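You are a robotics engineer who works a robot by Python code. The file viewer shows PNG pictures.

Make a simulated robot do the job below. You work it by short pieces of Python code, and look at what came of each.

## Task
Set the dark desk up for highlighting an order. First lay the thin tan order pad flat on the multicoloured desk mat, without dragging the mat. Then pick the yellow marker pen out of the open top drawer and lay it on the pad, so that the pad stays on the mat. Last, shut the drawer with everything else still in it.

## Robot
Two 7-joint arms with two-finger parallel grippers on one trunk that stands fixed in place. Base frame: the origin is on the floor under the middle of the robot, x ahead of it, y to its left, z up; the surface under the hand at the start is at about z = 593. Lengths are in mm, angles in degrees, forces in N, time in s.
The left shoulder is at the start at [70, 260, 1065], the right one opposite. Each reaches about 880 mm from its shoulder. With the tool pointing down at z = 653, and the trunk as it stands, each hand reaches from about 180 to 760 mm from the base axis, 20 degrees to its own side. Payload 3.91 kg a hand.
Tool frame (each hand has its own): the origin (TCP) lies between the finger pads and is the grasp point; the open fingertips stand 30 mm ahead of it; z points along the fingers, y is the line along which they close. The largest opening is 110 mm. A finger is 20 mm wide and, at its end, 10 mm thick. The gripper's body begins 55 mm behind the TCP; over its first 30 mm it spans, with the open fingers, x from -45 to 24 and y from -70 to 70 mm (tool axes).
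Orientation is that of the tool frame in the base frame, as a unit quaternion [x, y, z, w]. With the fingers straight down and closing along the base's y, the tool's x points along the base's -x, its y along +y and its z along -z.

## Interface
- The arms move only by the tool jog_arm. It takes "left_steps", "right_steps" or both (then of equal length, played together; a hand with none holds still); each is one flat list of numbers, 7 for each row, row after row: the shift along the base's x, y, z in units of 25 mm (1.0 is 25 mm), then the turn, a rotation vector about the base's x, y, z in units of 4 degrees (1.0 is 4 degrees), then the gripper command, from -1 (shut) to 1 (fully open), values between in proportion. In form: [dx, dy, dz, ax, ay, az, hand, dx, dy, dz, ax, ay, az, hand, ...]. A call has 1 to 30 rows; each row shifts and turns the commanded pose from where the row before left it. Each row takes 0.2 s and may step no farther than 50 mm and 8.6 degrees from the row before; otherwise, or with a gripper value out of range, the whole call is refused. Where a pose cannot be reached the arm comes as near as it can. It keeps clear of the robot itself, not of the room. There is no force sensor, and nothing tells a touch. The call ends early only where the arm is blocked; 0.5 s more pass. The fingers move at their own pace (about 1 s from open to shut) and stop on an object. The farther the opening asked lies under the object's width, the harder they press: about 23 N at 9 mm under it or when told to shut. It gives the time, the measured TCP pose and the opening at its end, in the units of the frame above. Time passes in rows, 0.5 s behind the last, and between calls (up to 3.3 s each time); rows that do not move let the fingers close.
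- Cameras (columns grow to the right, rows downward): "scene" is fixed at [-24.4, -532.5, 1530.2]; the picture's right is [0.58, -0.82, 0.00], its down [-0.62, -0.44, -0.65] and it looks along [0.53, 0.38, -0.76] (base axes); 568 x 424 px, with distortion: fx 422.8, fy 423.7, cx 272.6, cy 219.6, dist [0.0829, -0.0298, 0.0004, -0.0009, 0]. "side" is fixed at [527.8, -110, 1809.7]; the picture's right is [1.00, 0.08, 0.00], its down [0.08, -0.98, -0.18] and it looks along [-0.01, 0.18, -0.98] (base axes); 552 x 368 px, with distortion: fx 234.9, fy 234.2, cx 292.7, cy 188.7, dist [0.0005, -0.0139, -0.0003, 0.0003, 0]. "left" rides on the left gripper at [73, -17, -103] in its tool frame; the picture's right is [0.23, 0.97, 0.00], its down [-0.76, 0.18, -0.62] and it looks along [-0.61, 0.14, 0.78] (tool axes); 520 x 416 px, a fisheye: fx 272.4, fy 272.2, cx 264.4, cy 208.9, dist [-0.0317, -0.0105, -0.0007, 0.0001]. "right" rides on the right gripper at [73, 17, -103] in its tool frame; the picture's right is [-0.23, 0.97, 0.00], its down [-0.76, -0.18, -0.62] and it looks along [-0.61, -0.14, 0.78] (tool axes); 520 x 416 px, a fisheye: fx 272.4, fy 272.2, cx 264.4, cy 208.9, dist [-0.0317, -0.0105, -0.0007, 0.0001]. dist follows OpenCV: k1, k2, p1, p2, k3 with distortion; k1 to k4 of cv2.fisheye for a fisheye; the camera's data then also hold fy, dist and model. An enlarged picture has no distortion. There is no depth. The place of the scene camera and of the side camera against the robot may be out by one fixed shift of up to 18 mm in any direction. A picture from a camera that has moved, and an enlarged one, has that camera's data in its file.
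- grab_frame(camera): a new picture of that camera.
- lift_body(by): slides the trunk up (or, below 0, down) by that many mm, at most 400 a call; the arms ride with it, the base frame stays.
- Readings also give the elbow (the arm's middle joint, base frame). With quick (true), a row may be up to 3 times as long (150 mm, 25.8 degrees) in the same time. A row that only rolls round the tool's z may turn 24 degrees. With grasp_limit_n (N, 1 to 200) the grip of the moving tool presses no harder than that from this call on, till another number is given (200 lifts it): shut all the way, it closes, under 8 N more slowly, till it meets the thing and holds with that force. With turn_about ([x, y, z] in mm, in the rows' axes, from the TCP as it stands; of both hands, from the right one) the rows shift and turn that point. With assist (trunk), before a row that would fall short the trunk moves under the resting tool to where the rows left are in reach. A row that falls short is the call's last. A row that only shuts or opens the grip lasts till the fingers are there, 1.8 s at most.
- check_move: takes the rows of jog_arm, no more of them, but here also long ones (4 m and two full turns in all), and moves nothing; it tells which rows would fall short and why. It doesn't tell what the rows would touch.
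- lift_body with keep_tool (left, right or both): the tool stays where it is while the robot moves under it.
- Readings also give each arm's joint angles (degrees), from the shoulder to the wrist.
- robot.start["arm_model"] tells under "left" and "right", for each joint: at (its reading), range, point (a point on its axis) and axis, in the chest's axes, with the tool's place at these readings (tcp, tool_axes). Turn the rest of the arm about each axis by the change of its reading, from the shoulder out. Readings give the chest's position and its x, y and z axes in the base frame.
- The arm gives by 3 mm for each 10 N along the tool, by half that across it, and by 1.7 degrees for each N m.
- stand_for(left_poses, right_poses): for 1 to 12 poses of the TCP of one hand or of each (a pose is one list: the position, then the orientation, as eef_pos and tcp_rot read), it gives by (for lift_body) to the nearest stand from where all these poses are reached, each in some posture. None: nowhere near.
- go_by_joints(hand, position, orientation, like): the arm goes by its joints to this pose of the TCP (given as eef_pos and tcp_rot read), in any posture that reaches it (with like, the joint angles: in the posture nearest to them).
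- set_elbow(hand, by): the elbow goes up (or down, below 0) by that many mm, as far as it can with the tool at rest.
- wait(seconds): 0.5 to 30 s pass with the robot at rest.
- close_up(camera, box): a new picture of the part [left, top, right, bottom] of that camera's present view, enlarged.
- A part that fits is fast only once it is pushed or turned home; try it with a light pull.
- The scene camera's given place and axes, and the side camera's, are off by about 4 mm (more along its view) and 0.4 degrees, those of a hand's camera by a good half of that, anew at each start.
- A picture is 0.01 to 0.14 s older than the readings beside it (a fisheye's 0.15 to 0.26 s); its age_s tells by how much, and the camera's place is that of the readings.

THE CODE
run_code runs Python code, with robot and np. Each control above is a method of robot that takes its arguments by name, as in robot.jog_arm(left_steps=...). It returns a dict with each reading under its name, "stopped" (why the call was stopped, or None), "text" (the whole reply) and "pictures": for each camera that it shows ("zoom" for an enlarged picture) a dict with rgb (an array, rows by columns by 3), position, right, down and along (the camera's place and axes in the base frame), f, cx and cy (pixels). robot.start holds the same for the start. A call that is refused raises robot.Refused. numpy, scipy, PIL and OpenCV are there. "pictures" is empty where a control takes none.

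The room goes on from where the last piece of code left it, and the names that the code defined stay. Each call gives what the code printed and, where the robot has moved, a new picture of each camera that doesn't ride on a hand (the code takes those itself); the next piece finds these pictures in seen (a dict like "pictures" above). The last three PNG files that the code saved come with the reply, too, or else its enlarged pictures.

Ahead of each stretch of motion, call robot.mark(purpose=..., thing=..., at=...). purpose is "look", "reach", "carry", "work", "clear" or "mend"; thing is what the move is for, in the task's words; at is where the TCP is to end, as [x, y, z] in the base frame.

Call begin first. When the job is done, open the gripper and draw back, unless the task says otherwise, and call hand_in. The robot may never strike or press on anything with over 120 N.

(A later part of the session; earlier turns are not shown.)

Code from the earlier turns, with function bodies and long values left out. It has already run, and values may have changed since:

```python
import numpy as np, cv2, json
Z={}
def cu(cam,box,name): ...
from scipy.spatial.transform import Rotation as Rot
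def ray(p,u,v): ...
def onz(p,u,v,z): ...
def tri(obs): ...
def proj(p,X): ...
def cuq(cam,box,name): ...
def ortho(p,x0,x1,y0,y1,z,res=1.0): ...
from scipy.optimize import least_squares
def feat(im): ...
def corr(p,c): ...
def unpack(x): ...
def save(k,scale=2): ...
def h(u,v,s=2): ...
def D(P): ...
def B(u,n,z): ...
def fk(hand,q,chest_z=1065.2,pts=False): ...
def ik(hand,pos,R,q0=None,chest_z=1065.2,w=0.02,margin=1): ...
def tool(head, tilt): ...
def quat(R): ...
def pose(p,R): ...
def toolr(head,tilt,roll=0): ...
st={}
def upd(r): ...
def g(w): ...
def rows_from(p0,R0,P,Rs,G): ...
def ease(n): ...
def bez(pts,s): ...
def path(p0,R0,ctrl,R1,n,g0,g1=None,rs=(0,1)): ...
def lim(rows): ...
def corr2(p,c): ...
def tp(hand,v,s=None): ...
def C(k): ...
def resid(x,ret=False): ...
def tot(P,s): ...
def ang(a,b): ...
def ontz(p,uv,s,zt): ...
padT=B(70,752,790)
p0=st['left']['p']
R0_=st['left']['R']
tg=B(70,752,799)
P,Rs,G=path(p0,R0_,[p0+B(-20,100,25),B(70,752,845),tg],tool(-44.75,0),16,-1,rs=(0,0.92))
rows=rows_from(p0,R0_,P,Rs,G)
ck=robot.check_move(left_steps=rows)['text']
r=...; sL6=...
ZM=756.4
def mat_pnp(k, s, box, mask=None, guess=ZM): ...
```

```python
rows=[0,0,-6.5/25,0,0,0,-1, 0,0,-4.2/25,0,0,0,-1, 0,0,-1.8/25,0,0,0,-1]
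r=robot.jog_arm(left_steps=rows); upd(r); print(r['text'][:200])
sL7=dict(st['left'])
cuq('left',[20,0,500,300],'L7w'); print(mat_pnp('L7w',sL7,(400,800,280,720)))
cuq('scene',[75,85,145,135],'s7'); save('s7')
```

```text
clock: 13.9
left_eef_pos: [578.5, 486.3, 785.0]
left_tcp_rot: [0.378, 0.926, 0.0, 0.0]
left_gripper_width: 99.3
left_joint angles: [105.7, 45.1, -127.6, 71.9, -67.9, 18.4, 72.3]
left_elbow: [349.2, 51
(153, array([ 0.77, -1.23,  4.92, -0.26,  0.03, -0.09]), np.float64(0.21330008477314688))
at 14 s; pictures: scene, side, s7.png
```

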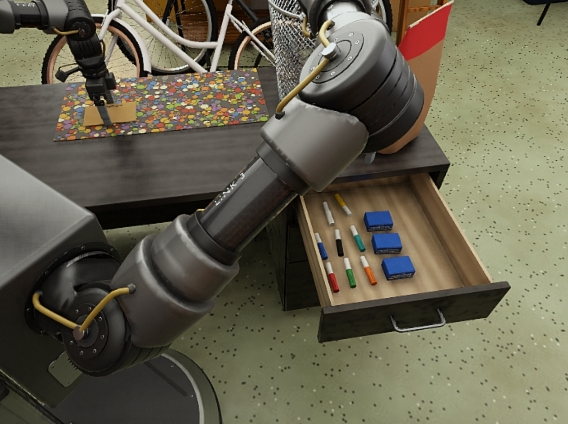

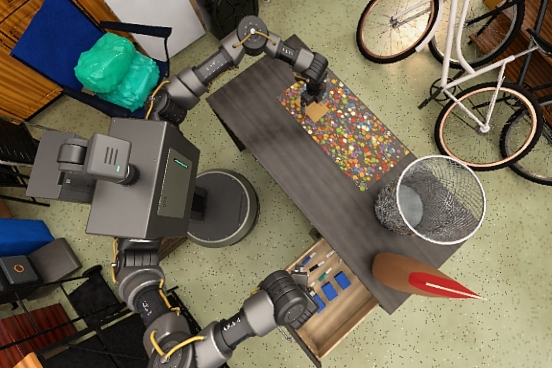

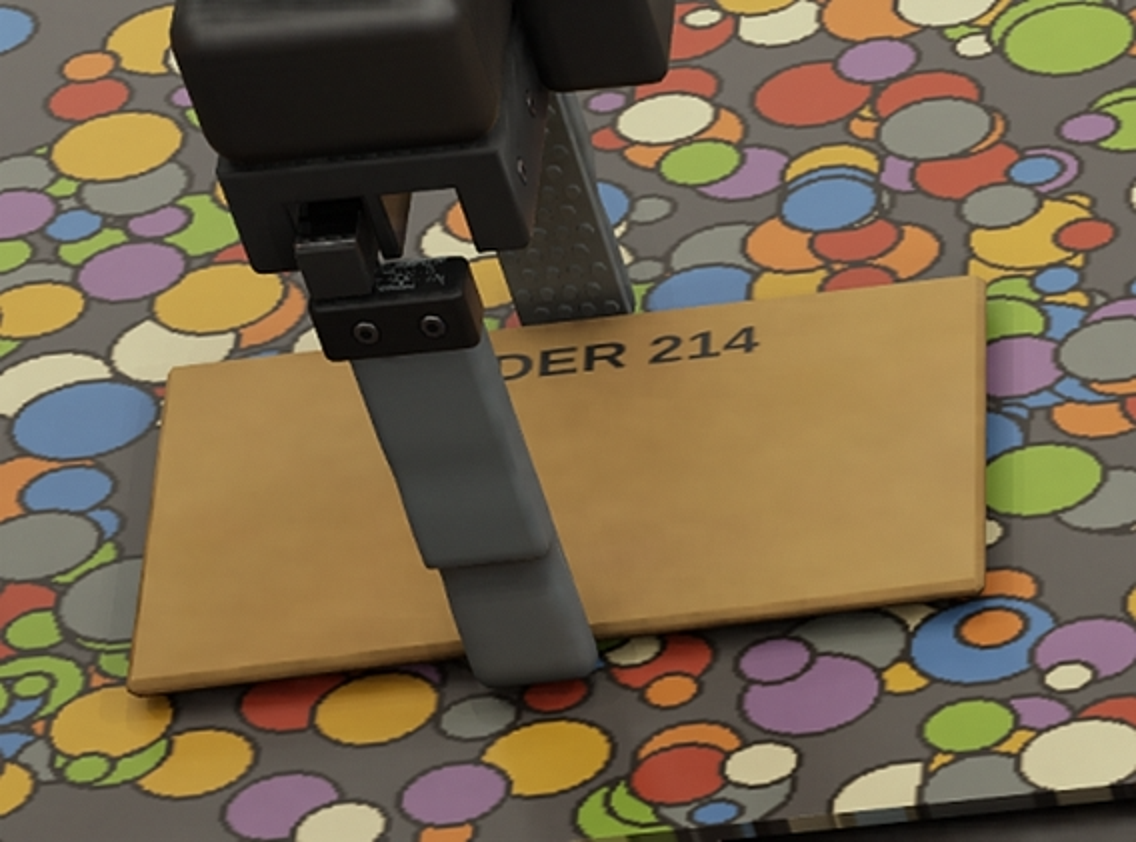

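```python
r=robot.jog_arm(left_steps=[0,0,-2.6/25,0,0,0,-1, 0,0,0,0,0,0,-1]); upd(r); print(r['text'][:130])
sL7=dict(st['left'])
cuq('left',[20,0,500,300],'L7w'); o_=mat_pnp('L7w',sL7,(400,800,280,720)); print(o_, sL7['p'][2]+o_[1][2]-30.3-ZM)
robot.mark(purpose='clear',thing='order pad',at=[578.0,486.0,840.0])
r=robot.jog_arm(left_steps=[0,0,0,0,0,0,1, 0,0,0,0,0,0,1, 0,0,0.3,0,0,0,1, 0,0,0.8,0,0,0,1, 0,0,0.8,0,0,0,1, 0,0,0.4,0,0,0,1]); upd(r); print(r['text'][:130])
sL8=dict(st['left'])
cuq('left',[20,0,500,300],'L8w'); save('L8w')
cuq('scene',[40,55,290,155],'s8'); save('s8')
```

```text
clock: 14.4
left_eef_pos: [578.5, 487.2, 784.8]
left_tcp_rot: [0.378, 0.926, 0.001, 0.001]
left_gripper_width: 99.3
left_joint ang
(157, array([ 1.2 ,  0.28,  2.72, -0.22,  0.18, -0.07]), np.float64(0.2062097838047715)) 0.8222924943102043
clock: 16.5
left_eef_pos: [579.0, 486.2, 841.7]
left_tcp_rot: [0.378, 0.926, 0.001, 0.001]
left_gripper_width: 109.9
left_joint an
at 17 s; pictures: scene, side, L8w.png, s8.png
```

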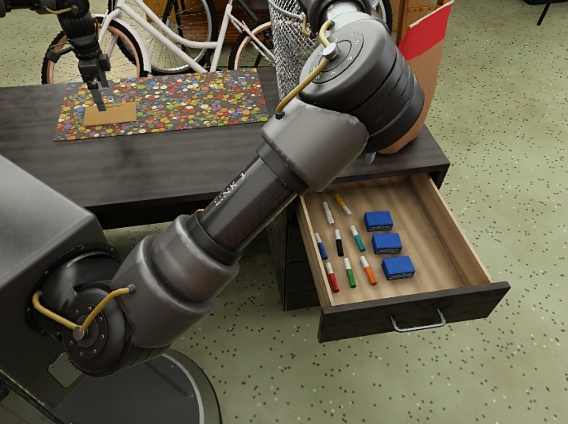

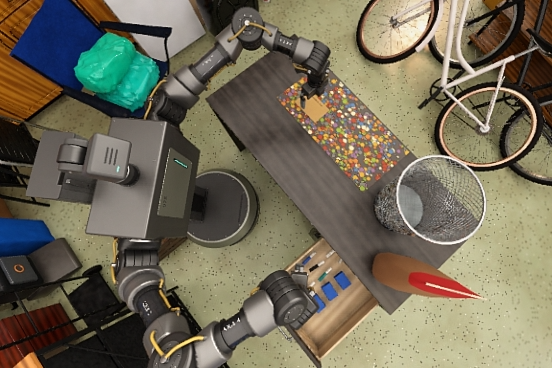

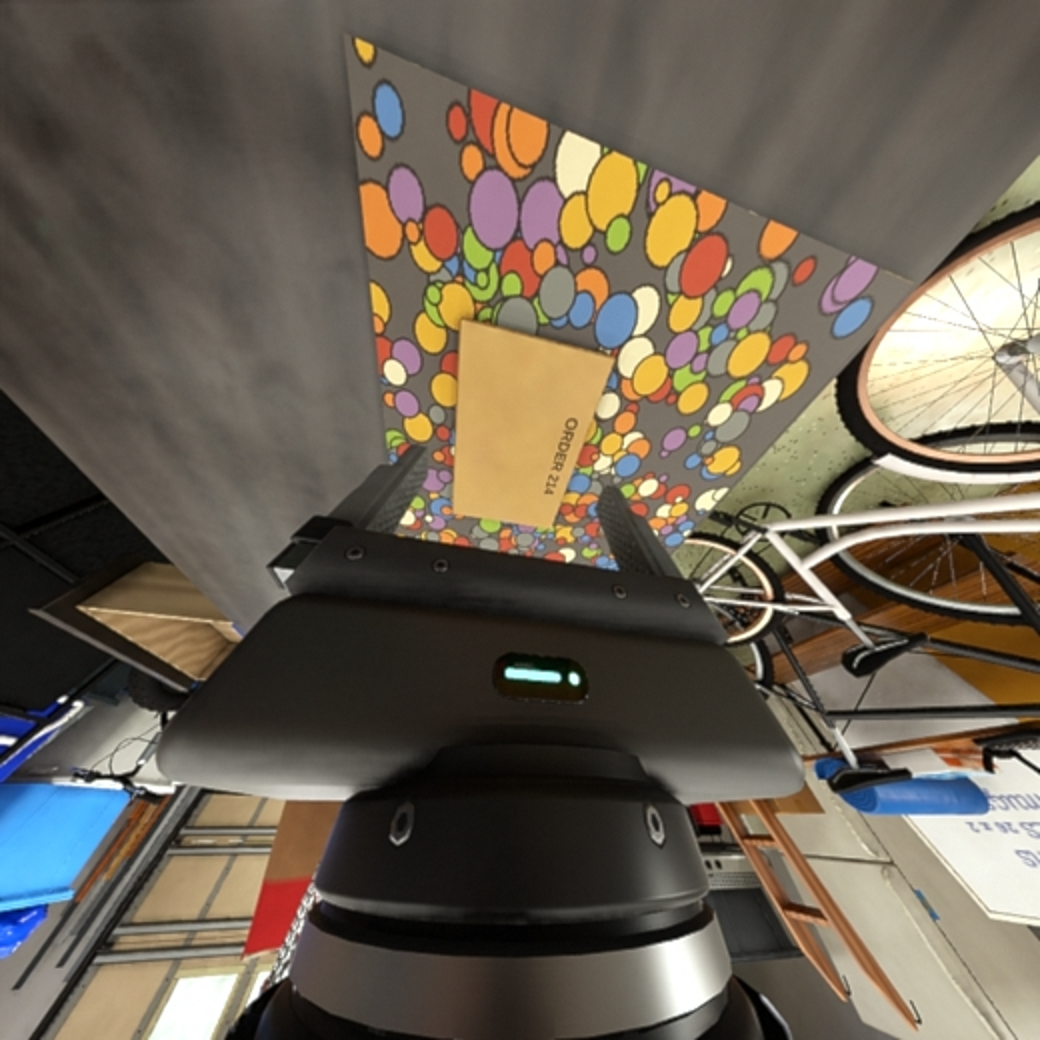

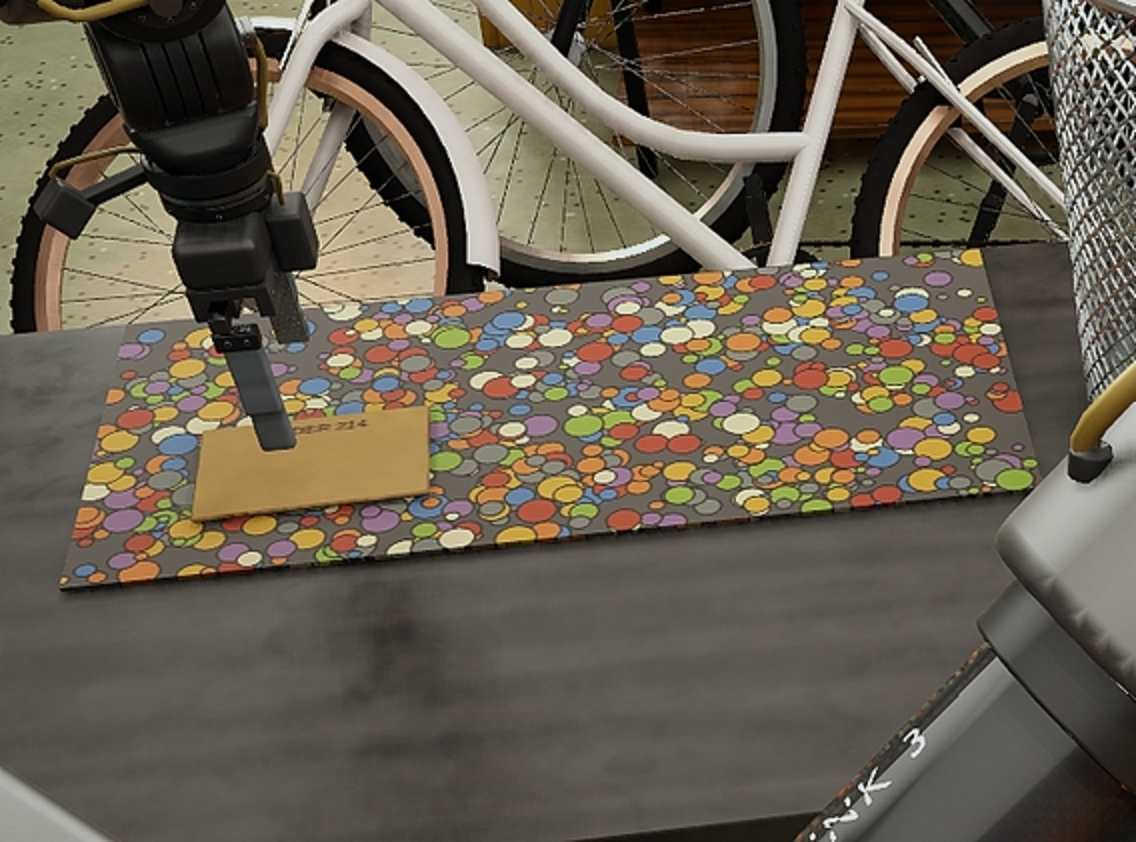

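```python
np.set_printoptions(precision=1,suppress=True)
def onty(p,uv,s,yt):
    o,d=ray(p,*uv); ot=s['R'].T@(o-s['p']); dt=s['R'].T@d; return ot+dt*(yt-ot[1])/dt[1]
for uv in [(35,208),(55,178),(95,207),(78,238),(318,245),(315,266),(300,192)]: print('cam/bump',uv,onty(C('s8'),h(*uv),sL8,-25))
print('box1 top',[ (D(tri([(C('s_pens'),*a),(C('r_pens'),*b)])[0]),round(tri([(C('s_pens'),*a),(C('r_pens'),*b)])[1][0],1)) for a,b in [((286,113),(245,433)),((298,157),(199,390)),((382,151),(150,460)),((367,109),(196,490))]])
print('front top',[D(tri([(C('s_dr'),*a),(C('r_front'),*b)])[0]) for a,b in [((99,336),(330.5,110)),((520.5,288),(237,506))]])
print('wall', D(tri([(C('s_dr'),121,333),(C('r_front'),358,190)])[0]), D(tri([(C('s_dr'),476,279),(C('r_front'),271,495)])[0]))
print('handle',[D(tri([(C('s_dr'),*a),(C('r_front'),*b)])[0]) for a,b in [((270,386),(266,290)),((372,370),(251,374))]])
print('yellow', [D(onz(C('s_yel'),*h(*a),604)) for a in [(662,653),(556,500),(402,290)]],[D(onz(C('r_pens'),*a,604)) for a in [(287,398),(328,411)]])
print('edge',[D(onz(C('s_edge'),*h(*a),750)) for a in [(320,451),(1071,363)]], [D(onz(C('s_edge'),*h(*a),725)) for a in [(275,497),(1053,405)]])
print('pad on mat',[D(onz(C('s8'),*h(*a),761)) for a in [(203,429),(428,406),(429,488),(194,516)]])
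```

```text
cam/bump (35, 208) [  93.6  -25.  -118.6]
cam/bump (55, 178) [  76.6  -25.  -134.9]
cam/bump (95, 207) [  61.7  -25.  -116. ]
cam/bump (78, 238) [ 77.5 -25.  -98.4]
cam/bump (318, 245) [-52.5 -25.  -80.4]
cam/bump (315, 266) [-47.1 -25.  -67.4]
cam/bump (300, 192) [ -51.7  -25.  -113.9]
box1 top [(array([766.4, 347.4, 624.4]), 0.6), (array([753.9, 293.6, 632.5]), 4.1), (array([828.7, 294.8, 624.6]), 0.9), (array([836.6, 345. , 618.7]), 0.1)]
front top [array([547.2,  13.9, 736.5]), array([969.5,   5.5, 716.1])]
wall [580.8  34.5 696.3] [947.3  34.2 694.7]
handle [array([712.4, -29.5, 666.5]), array([815.3, -29.3, 662.5])]
yellow [array([729.4, 362.1, 604. ]), array([722.2, 396.1, 604. ]), array([710.5, 444.9, 604. ])] [array([730.2, 365.7, 604. ]), array([722.1, 401.4, 604. ])]
edge [array([678.1, 376.9, 750. ]), array([991.7, 373.8, 750. ])] [array([663.1, 379.2, 725. ]), array([993. , 375.8, 725. ])]
pad on mat [array([ -3.4, 799. , 761. ]), array([144.4, 799.8, 761. ]), array([148.1, 705.9, 761. ]), array([  1.1, 702. , 761. ])]
at 17 s; pictures: none, as the robot has not moved
```

```python
def hv(a): return np.array([np.cos(np.radians(a)),np.sin(np.radians(a)),0])
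W0=B(730,364,602.5)
def rgrasp(W,head,sc=24,tilt=40,hc=-0.5):
    R=tool(head,tilt); return W+hv(head)*sc+[0,0,hc]-R[:,2]*30,R
def lgrasp(W,head,sc=63,tilt=20,hc=-4):
    R=tool(head-180,tilt); return W+hv(head)*sc+[0,0,hc]-R[:,2]*30,R
DZ=np.array([0,0,240.])
def longrows(hand,poses,gs):
    return rows_from(st[hand]['p'],st[hand]['R'],[p for p,R in poses],[R for p,R in poses],gs)
pg,Rg=rgrasp(W0,57)
pre=pg-Rg[:,2]*110
HH=70; WH=B(250,440,900)
pr,Rr=rgrasp(WH,HH); pl,Rl=lgrasp(WH,HH)
print(pg,pre,pr,pl)
for dz in [200,240,280]:
    Dz=np.array([0,0,dz])
    print(dz,robot.check_move(right_steps=longrows('right',[(pre+Dz,Rg),(pg+Dz,Rg)],[0,0]))['text'])
    q,e,a=ik('right',pg,Rg,chest_z=1065-dz); print(q,e,a,D(fk('right',q,1065-dz,True)[2][3]))
wl=pl-Rl[:,2]*70+hv(HH)*20
rr=longrows('right',[(pre+DZ,Rg),(pre+DZ+[0,0,170],Rg),(pr+DZ,Rr),(pr+DZ,Rr)],[-0.66]*4)
ll=longrows('left',[(wl+DZ,Rl),(wl+DZ,Rl),(wl+DZ,Rl),(pl+DZ,Rl)],[-0.2]*4)
print(robot.check_move(right_steps=rr,left_steps=ll)['text'])
for hnd,p,R in [('right',pr,Rr),('left',pl,Rl),('left',wl,Rl)]:
    q,e,a=ik(hnd,p,R,q0=st[hnd]['q'],chest_z=825); print(hnd,q,round(e),round(a),fk(hnd,q,825,True)[2][3])
```

```text
[ 777.3 -251.4  625. ] [ 738.8 -310.7  709.2] [488.9 140.9 922.5] [512.4 205.4 924.2]
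200 every row is in reach
[  95.4   23.5 -125.7   45.2  -22.7   40.3   84.7] 0.012571445037456845 0.0035978303642854753 [576.1  24.9 881.1]
240 every row is in reach
[  99.7   24.  -125.8   47.1  -25.3   41.4   85.4] 0.01158144080625636 0.0034286792489047523 [576.1  20.1 867.3]
280 every row is in reach
[ 103.7   24.  -126.3   47.6  -27.7   43.4   86.1] 0.011449467928805999 0.003458955396376922 [573.2  17.8 851.8]
left hand would fall short: row 1, 2, 3, 4 (row 1: joint 3, 5 at its end (1 is at the shoulder); short by 69.0 mm and 10.0 degrees; another posture of the arm reaches the last pose; with assist the robot looks for a place from which the rows are in reach)
right [132.5   2.9 -93.3  86.3 -48.5  25.1 126.8] 0 0 [ 350.4 -248.  1080.2]
left [ 146.3   19.7 -130.3   77.7  -74.2   71.    33.4] 0 0 [ 288.4  365.6 1116.9]
left [ 152.3   14.5 -146.    67.5  -74.8   83.3   20.5] 12 5 [ 264.4  338.2 1141.5]
at 17 s; pictures: scene, side
```

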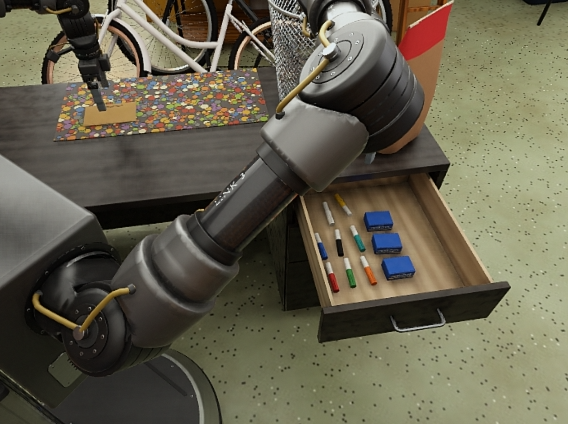

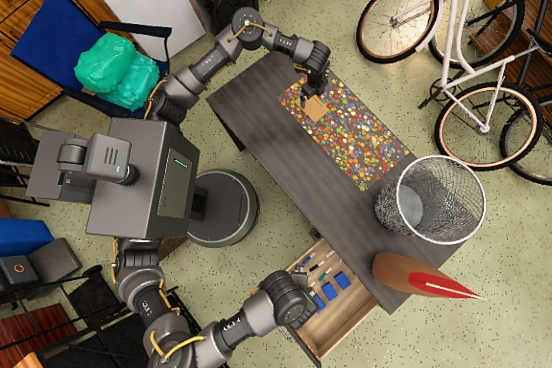

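```python
for dz in [100,140,170]:
    Dz=np.array([0,0,dz])
    print(dz,robot.check_move(right_steps=longrows('right',[(pre+Dz,Rg),(pg+Dz,Rg),(pg+Dz+Rg[:,2]*10,Rg)],[0,0,0]))['text'])
dz=180;DZ=np.array([0,0,dz])
for HH in [70,85,100]:
  for xy in [(480,100),(470,150),(520,120)]:
    WH=np.array([*xy,830.]); pr,Rr=rgrasp(WH,HH); pl,Rl=lgrasp(WH,HH); wl=pl-Rl[:,2]*40+hv(HH)*50
    rr=longrows('right',[(pre+DZ,Rg),(pre+DZ+[0,0,170],Rg),(pr+DZ,Rr),(pr+DZ,Rr)],[-0.66]*4)
    ll=longrows('left',[(wl+DZ,Rl),(wl+DZ,Rl),(wl+DZ,Rl),(pl+DZ,Rl)],[-0.2]*4)
    print(HH,xy,D(WH),robot.check_move(right_steps=rr,left_steps=ll)['text'][:200])
    print('   ',ik('right',pr,Rr,q0=st['right']['q'],chest_z=1065-dz)[0],ik('left',pl,Rl,q0=st['left']['q'],chest_z=1065-dz)[0])
```

```text
100 every row is in reach
140 every row is in reach
170 every row is in reach
70 (480, 100) [270.5 408.9 830. ] every row is in reach
    [120.8   9.3 -97.1 105.7 -44.4   6.3 128.3] [ 126.6   30.4 -106.9   97.1  -70.7   44.7   53.8]
70 (470, 150) [228.2 437.4 830. ] every row is in reach
    [121.2   1.8 -96.5 100.4 -44.5   5.8 130.7] [ 128.9   36.4 -109.5   99.5  -73.    45.6   48.5]
70 (520, 120) [284.8 451.3 830. ] every row is in reach
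    [119.8   5.6 -99.7  95.  -42.6  10.6 122.8] [ 126.7   27.2 -113.1   85.6  -72.5   48.4   42.7]
85 (480, 100) [270.5 408.9 830. ] every row is in reach
    [118.5  10.6 -97.5 100.9 -40.4  17.3 111.8] [ 126.8   35.5 -102.9  106.5  -68.3   38.3   75.2]
85 (470, 150) [228.2 437.4 830. ] every row is in reach
    [118.7   3.3 -96.9  96.  -40.1  16.3 114.4] [ 129.4   41.9 -105.7  108.6  -70.6   39.8   69.8]
85 (520, 120) [284.8 451.3 830. ] every row is in reach
    [ 117.9    6.2 -100.3   89.7  -39.1   22.3  107.1] [ 126.    33.6 -106.5   96.   -71.2   40.3   64.6]
100 (480, 100) [270.5 408.9 830. ] every row is in reach
    [117.4   9.7 -98.9  94.3 -38.3  30.1  96.6] [ 128.3   38.4 -101.   115.1  -66.2   32.4   96.7]
100 (470, 150) [228.2 437.4 830. ] every row is in reach
    [117.4   2.7 -98.3  89.6 -37.6  29.   99.1] [ 131.    45.2 -103.7  117.2  -68.3   34.4   91.1]
100 (520, 120) [284.8 451.3 830. ] every row is in reach
    [ 117.1    4.5 -102.5   82.4  -37.    36.    92.3] [ 126.7   37.5 -103.2  105.6  -69.3   33.7   86.4]
at 17 s; pictures: scene, side
```

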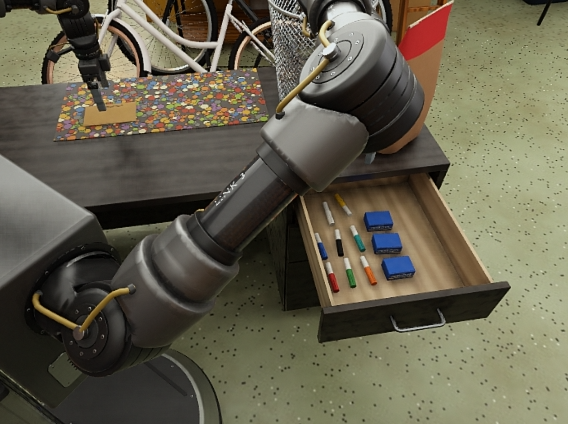

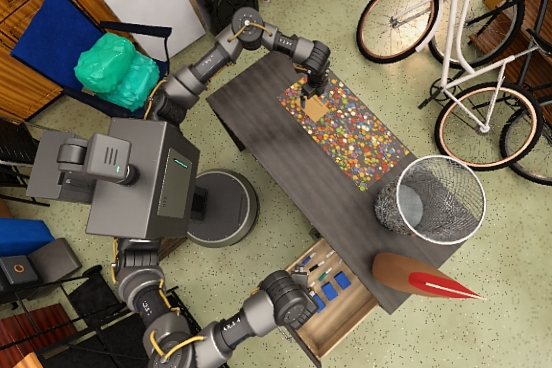

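```python
robot.mark(purpose='reach',thing='yellow marker pen',at=[float(x) for x in pg])
r=robot.lift_body(by=-150,keep_tool='left'); upd(r); print(r['text'])
p0=st['right']['p'];R0_=st['right']['R']
pre=pg-Rg[:,2]*95
P,Rs,G=path(p0,R0_,[pre-Rg[:,2]*110,pre],Rg,14,1,g(44),rs=(0,0.95))
rows=rows_from(p0,R0_,P,Rs,G); print(lim(rows))
ck=robot.check_move(right_steps=rows)['text']; print(ck)
if ck.startswith('every') and r['stopped'] is None:
    r=robot.jog_arm(right_steps=rows,grasp_limit_n=200); upd(r); print(r['text'],P[-1])
    sR1=dict(st['right'])
    R1=robot.grab_frame(camera='right')['pictures']['right']; R1['cam']='right'; Z['R1']=R1; save('R1')
    cuq('scene',[290,130,430,260],'s9'); save('s9')
```

```text
clock: 19.5
left_eef_pos: [578.7, 487.0, 841.4]
left_tcp_rot: [0.378, 0.926, 0.001, 0.001]
left_gripper_width: 109.9
left_joint angles: [128.3, 36.6, -138.4, 64.0, -83.4, 36.7, 62.1]
left_elbow: [331.8, 467.5, 1093.8]
right_eef_pos: [563.1, -288.2, 890.0]
right_tcp_rot: [0.0, 1.0, 0.0, -0.001]
right_gripper_width: 109.9
right_joint angles: [132.1, 25.5, -123.6, 82.5, -83.5, 38.5, 137.9]
right_elbow: [343.5, -399.1, 1148.0]
trunk travel left (down, up): [-425.0, 515.0]
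chest position: [0.4, 0.3, 918.6]
chest axes: [[1.0, 0.0, -0.0002], [0.0, 1.0, -0.0001], [0.0002, 0.0001, 1.0]]
(14, np.float64(27.0), np.float64(7.0))
every row is in reach
clock: 22.8
left_eef_pos: [578.7, 487.1, 841.1]
left_tcp_rot: [0.378, 0.926, 0.001, 0.001]
left_gripper_width: 109.9
left_joint angles: [128.6, 36.3, -138.7, 63.6, -83.8, 37.0, 61.6]
left_elbow: [333.3, 467.4, 1096.0]
right_eef_pos: [743.7, -302.5, 698.5]
right_tcp_rot: [-0.447, 0.826, 0.164, 0.3]
right_gripper_width: 43.7
right_joint angles: [99.2, 33.6, -121.0, 56.2, -30.0, 36.9, 78.1]
right_elbow: [397.8, -447.7, 951.8]
right joints allow a turn about the tool's z of: [160.0, -270.0]
trunk travel left (down, up): [-425.0, 515.0]
chest position: [-0.1, -0.2, 914.8]
chest axes: [[1.0, 0.0, -0.0002], [0.0, 1.0, 0.0], [0.0002, 0.0, 1.0]] [ 744.  -302.6  697.8]
at 23 s; pictures: scene, side, R1.png, s9.png
```

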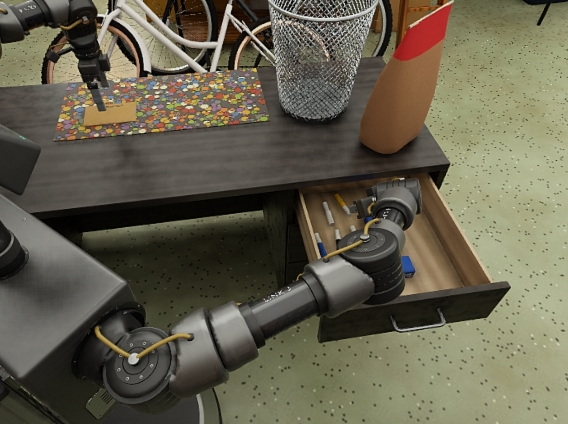

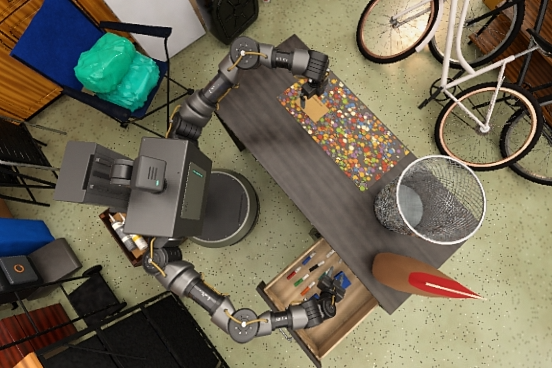

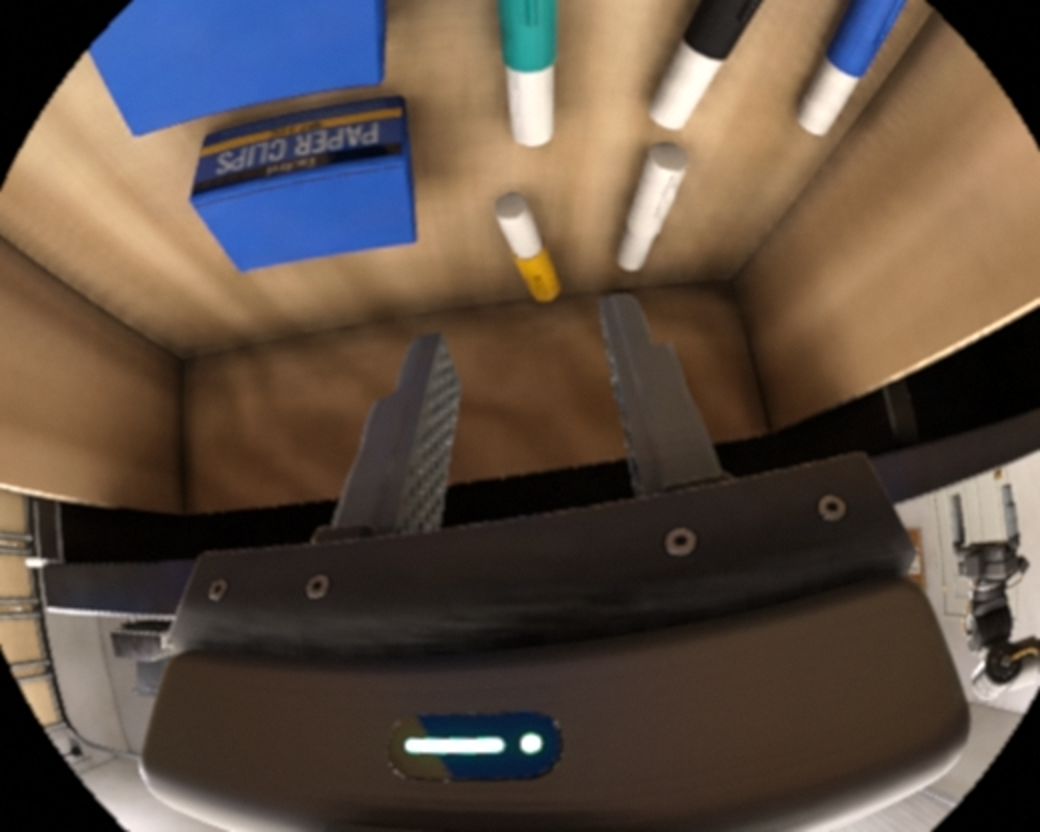

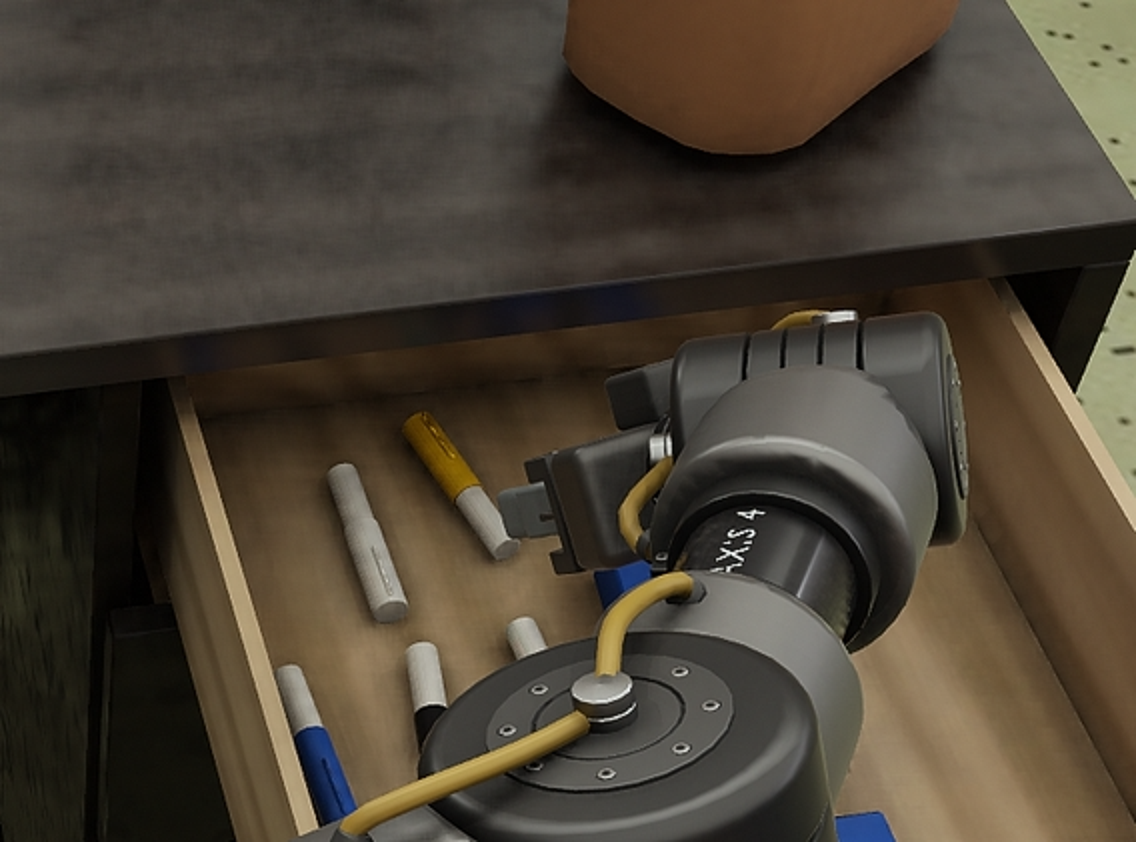

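```python
cuq('right',[170,20,370,210],'R1p'); save('R1p')
cuq('scene',[310,182,370,240],'s10'); save('s10')
```

```text
at 23 s; pictures: R1p.png, s10.png
```

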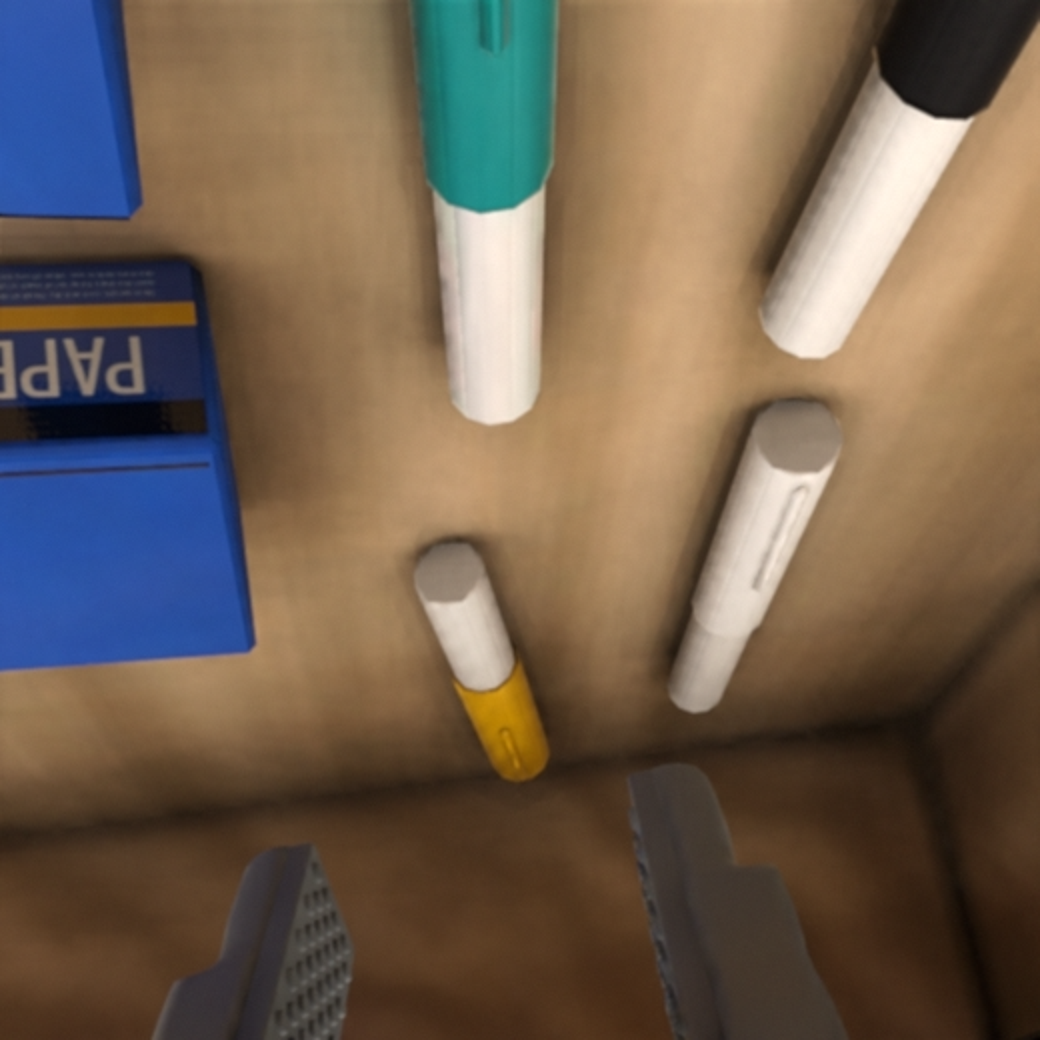

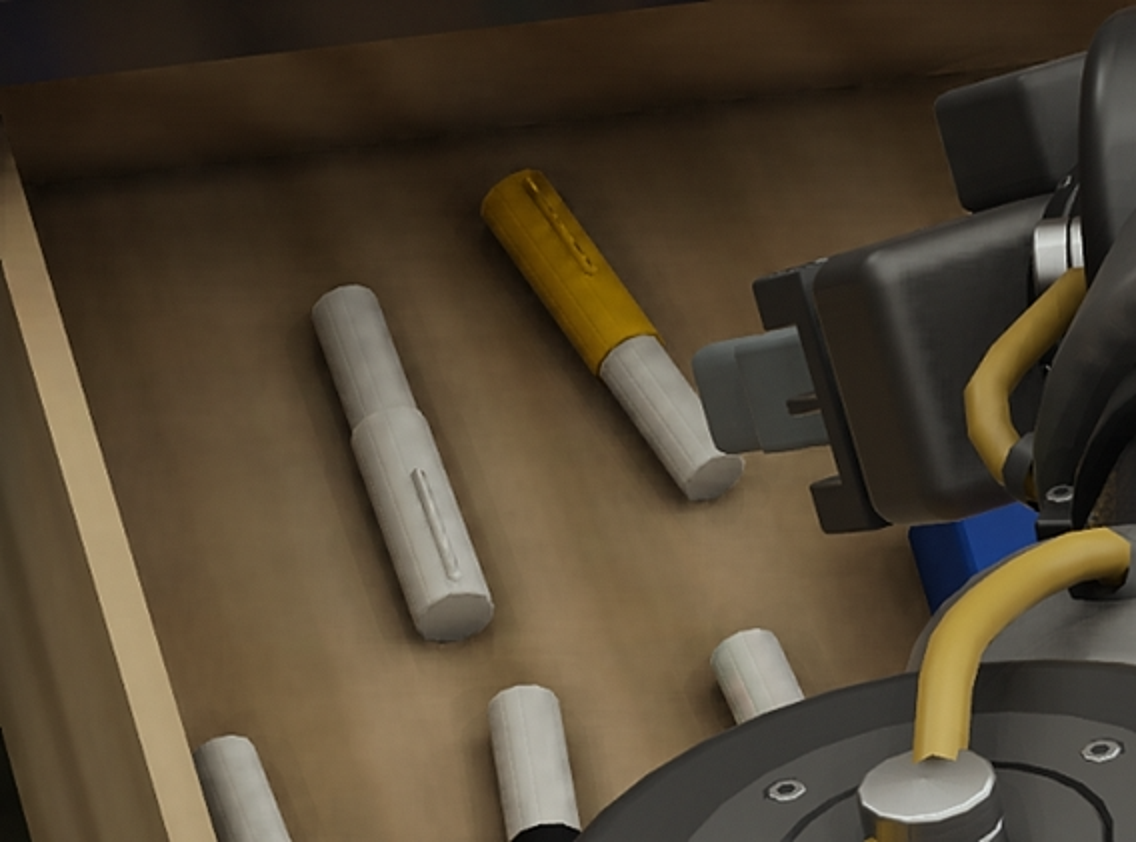

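```python
np.set_printoptions(precision=2,suppress=True)
for nm,cam in [('raw',Z['R1p']),('cor',C('R1p'))]:
    print(nm,[ontz(cam,h(*uv),sR1,30.3) for uv in [(313,846),(352,950),(629,776)]])
    for a,b in [((449,573),(715,477)),((797,436),(455,616)),((520,756),(515,203)),((489,662),(629,360))]:
        X,e=tri([(cam,*h(*a)),(C('s10'),*h(*b))]); print('  ',D(X),round(e[0],2),D(onz(cam,*h(*a),601)))
    X=onz(cam,*h(449,573),601); dist=(X-cam['position'])@cam['along']; print('dia',34*dist/cam['f'], 'cap',44*((onz(cam,*h(797,436),601)-cam['position'])@cam['along'])/cam['f'])
X=onz(C('s10'),*h(715,477),602); print('scene dia',31*((X-C('s10')['position'])@C('s10')['along'])/Z['s10']['f'], 39.5*((X-C('s10')['position'])@C('s10')['along'])/Z['s10']['f'])
for v in [(9,23,30),(-9,23,30),(9,33,28),(-9,33,28),(-45,18,-65),(-24,62,-55),(24,62,-55)]:
    print(v,proj(C('s10'),tp('right',v,sR1))[0]*2+.5)
print('desk under edge',[D(onz(C('R1'),*h(*a),725)) for a in [(48,563),(190,559),(900,470),(1035,413)]])
```

```text
raw [array([  5.16, -25.54,  30.3 ]), array([-12.98, -25.6 ,  30.3 ]), array([ 5.69, 18.89, 30.3 ])]
   [732.74 366.04 603.23] 3.18 [734.06 373.77 601.  ]
   [672.   343.43 599.56] 3.36 [672.63 346.66 601.  ]
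   [713.98 446.35 603.92] 3.57 [715.06 458.4  601.  ]
   [724.22 398.74 603.97] 2.88 [725.13 408.19 601.  ]
dia 13.309220535527261 cap 15.335821951999517
cor [array([ 10.57, -23.82,  30.3 ]), array([ -7.62, -23.87,  30.3 ]), array([11.06, 20.78, 30.3 ])]
   [732.71 368.   597.58] 0.54 [733.45 363.85 601.  ]
   [671.2  341.78 597.09] 0.35 [673.57 337.5  601.  ]
   [713.61 448.79 598.74] 1.12 [714.84 445.92 601.  ]
   [724.03 400.91 598.56] 0.34 [724.7  397.26 601.  ]
dia 12.965903783006125 cap 14.955986299497294
scene dia 12.484579854848143 15.90777110537102
(9, 23, 30) [763.22 435.86]
(-9, 23, 30) [736.7  343.81]
(9, 33, 28) [720.44 449.79]
(-9, 33, 28) [693.81 357.39]
(-45, 18, -65) [934.1   92.79]
(-24, 62, -55) [718.07 282.71]
(24, 62, -55) [794.87 549.35]
desk under edge [array([844.98, 260.76, 725.  ]), array([795.94, 249.68, 725.  ]), array([797.54, 130.15, 725.  ]), array([538.56, 315.58, 725.  ])]
at 23 s; pictures: none, as the robot has not moved
```

```python
W0=B(731.7,367,599.5)
pg,Rg=rgrasp(W0,58,sc=25,hc=0.5); print(pg,D(pg))
p0=st['right']['p'];R0_=st['right']['R']
t1=pg-Rg[:,2]*20
P,Rs,G=path(p0,R0_,[t1-Rg[:,2]*30,t1],Rg,6,g(44),g(38))
rows=rows_from(p0,R0_,P,Rs,G); print(lim(rows))
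r=robot.jog_arm(right_steps=rows); upd(r); print(st['right'],P[-1],r['stopped'])
sR2=dict(st['right'])
cuq('right',[170,20,370,210],'R2p'); save('R2p')
cuq('scene',[305,172,385,240],'s11'); save('s11')
```

```text
[ 781.06 -249.58  622.98] [730.44 372.58 622.98]
(6, np.float64(17.6), np.float64(0.2))
{'p': array([ 774.6, -259.2,  638.1]), 'R': array([[-0.4 , -0.85,  0.34],
       [-0.65,  0.53,  0.55],
       [-0.65, -0.  , -0.76]]), 'w': 37.9, 'q': array([  90. ,   23.1, -120.8,   40. ,  -25.8,   41. ,   76.9]), 'el': array([ 427.7, -384.5,  900.5])} [ 774.25 -260.48  638.3 ] None
at 24 s; pictures: scene, side, R2p.png, s11.png
```

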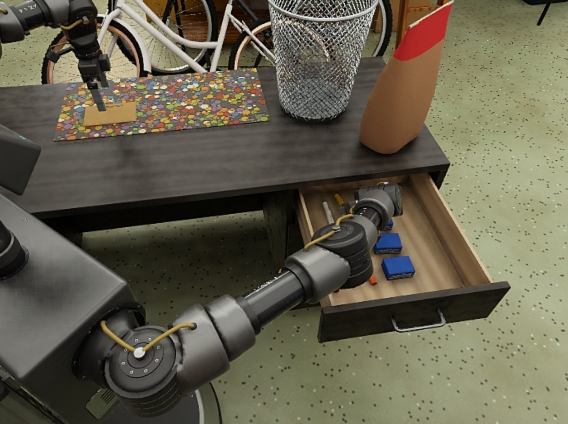

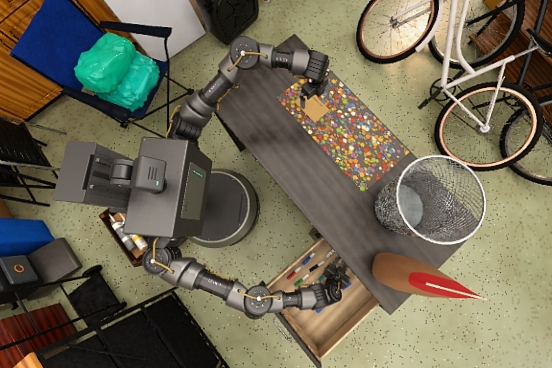

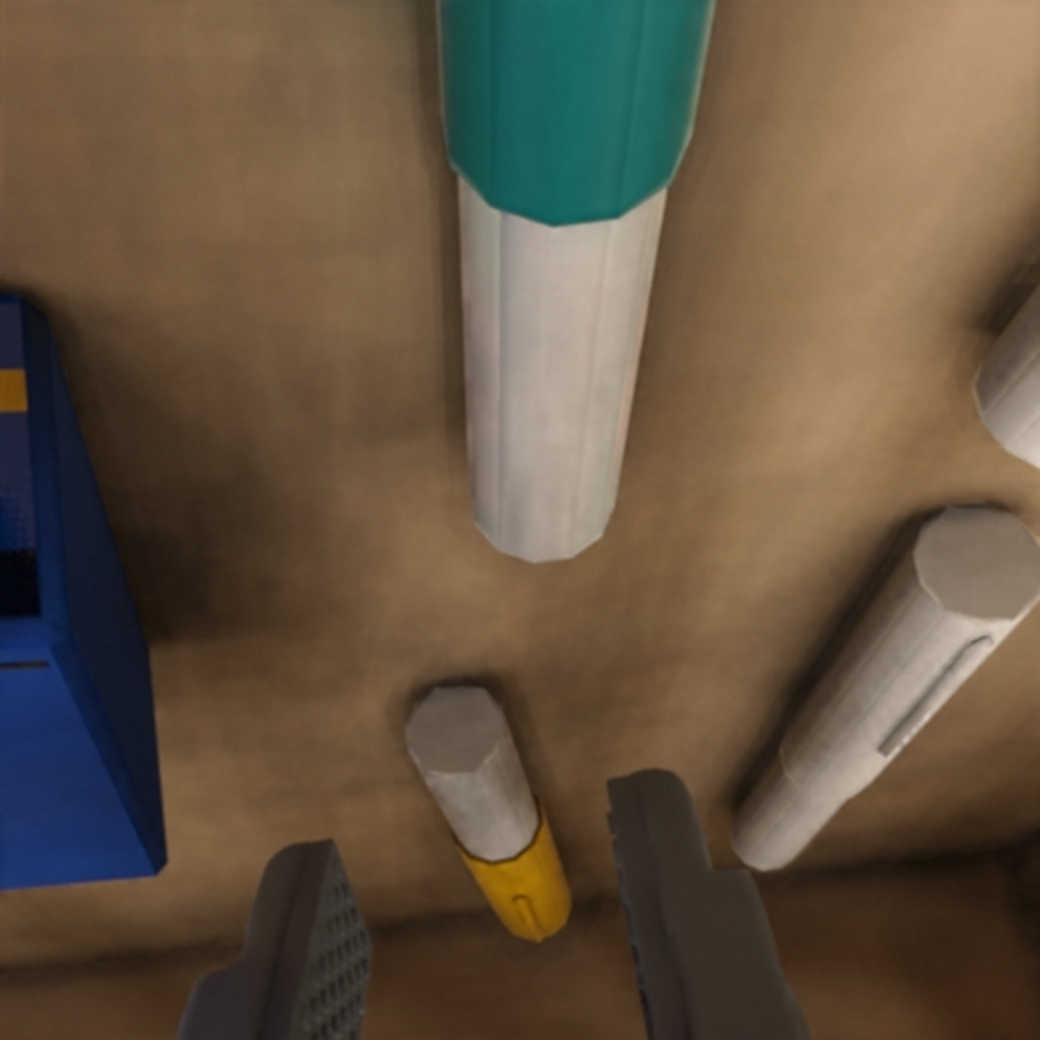

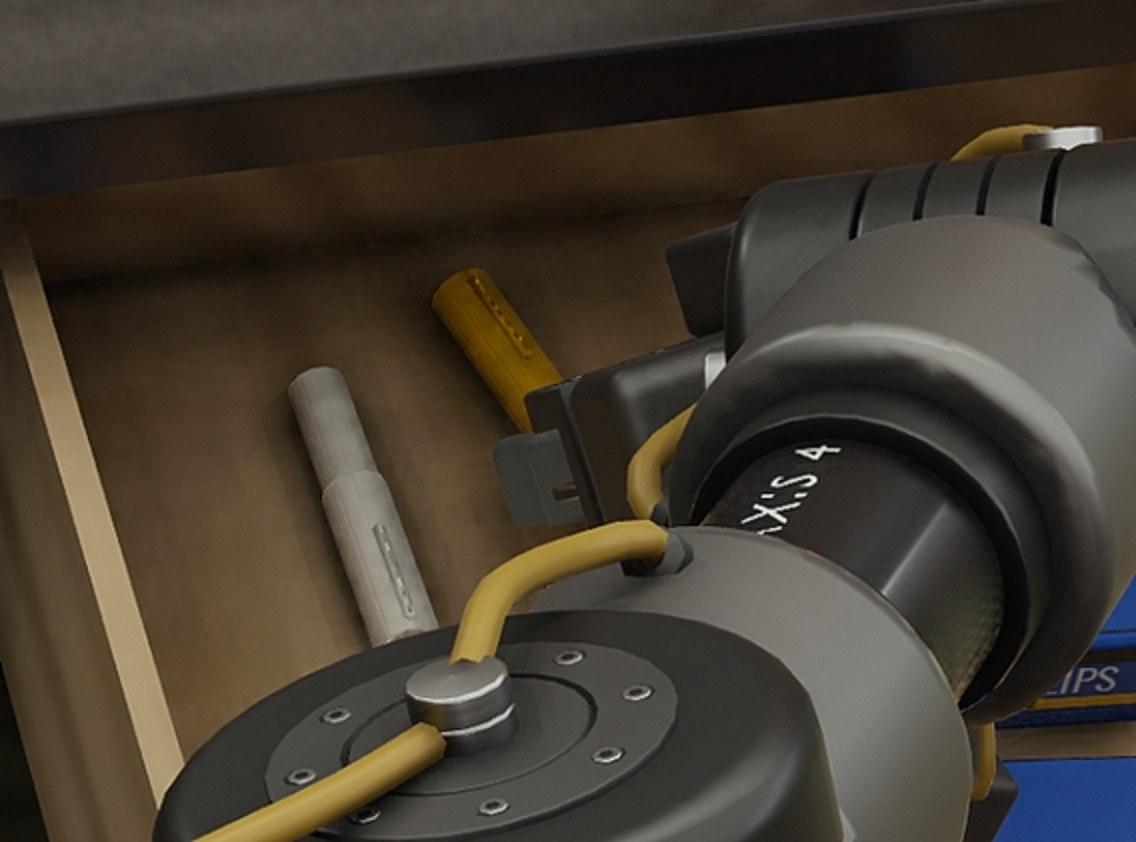

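```python
F2=np.array([ontz(C('R2p'),h(*uv),sR2,30.3) for uv in [(332,840),(372,945),(608,782)]]); print(F2)
prs=[((449,573),(456,730)),((797,436),(981,563)),((489,662),(500,824)),((520,756),(535,908)),((696,690),(768,842))]
for a,b in prs:
    X,e=tri([(C('R1p'),*h(*a)),(C('R2p'),*h(*b))]); print(D(X),round(e[0],2),D(onz(C('R2p'),*h(*b),598.5)),D(onz(C('R1p'),*h(*a),598.5)))
# distance from apparent sizes, given the points found with the scene camera
P3=np.array([onz(C('R1p'),*h(*a),598.0) for a,b in prs]+[onz(C('R1p'),*h(250,650),622)])
uv2=[b for a,b in prs]+[(163,871)]
cam=C('R2p')
def f(x):
    c=corr(cam,x); return np.r_[(proj(c,P3)-np.array([h(*b) for b in uv2]))[:5].ravel(),x[3:]/0.3]
so=least_squares(f,np.zeros(6)); print(so.x,so.fun)
for nm,c,uv,w in [('R1',C('R1p'),(449,573),66),('R2',C('R2p'),(456,730),100)]:
    X=onz(c,*h(*uv),598); print(nm,w/2*((X-c['position'])@c['along'])/c['f'],(X-c['position'])@c['along'])
print('low corner', D(tp('right',(10,0,30),sR2)), 'as seen', D(tp('right',(F2[0][0]+0.7,(F2[0][1]+F2[2][1])/2,30.3),sR2)))
```

```text
[[ 11.26 -21.08  30.3 ]
 [ -7.43 -20.79  30.3 ]
 [ 11.3   18.63  30.3 ]]
[732.   371.68 595.51] 0.71 [731.86 365.73 598.5 ] [733.11 367.45 598.5 ]
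[673.14 337.04 600.5 ] 0.79 [671.06 338.95 598.5 ] [672.04 340.57 598.5 ]
[723.68 402.61 597.83] 0.37 [723.53 400.86 598.5 ] [724.19 401.52 598.5 ]
[713.25 451.9  598.03] 0.77 [712.73 450.1  598.5 ] [714.13 451.15 598.5 ]
[671.14 422.38 600.22] 0.89 [668.78 426.09 598.5 ] [670.64 426.56 598.5 ]
[ 1.94  0.87 -0.02 -0.13  0.06 -0.08] [-0.77  0.55  0.31  0.07  1.47 -0.78 -0.36  0.3  -0.78 -0.27 -0.44  0.19
 -0.27]
R1 12.885668062939098 208.5525852247204
R2 13.675144896880745 146.07789778848013
low corner [730.01 372.67 608.75] as seen [731.5  371.68 607.25]
at 24 s; pictures: none, as the robot has not moved
```

```python
p0=st['right']['p'];R0_=st['right']['R']
t2=p0+hv(58)*12.8+B(-0.6,0,-15.2)
P,Rs,G=path(p0,R0_,[t2],R0_,3,g(38),g(32))
rows=rows_from(p0,R0_,P,Rs,G)
r=robot.jog_arm(right_steps=rows); upd(r); print(st['right'],P[-1],r['stopped'])
sR3=dict(st['right'])
cuq('right',[200,90,340,230],'R3p'); save('R3p')
```

```text
{'p': array([ 781.4, -250.3,  622.7]), 'R': array([[-0.4 , -0.85,  0.34],
       [-0.65,  0.53,  0.55],
       [-0.65, -0.  , -0.76]]), 'w': 31.5, 'q': array([  87.5,   19.8, -121.3,   34.1,  -24.6,   43.1,   77.1]), 'el': array([ 435.1, -362.5,  882.3])} [ 780.96 -247.92  622.9 ] None
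at 25 s; pictures: scene, side, R3p.png
```

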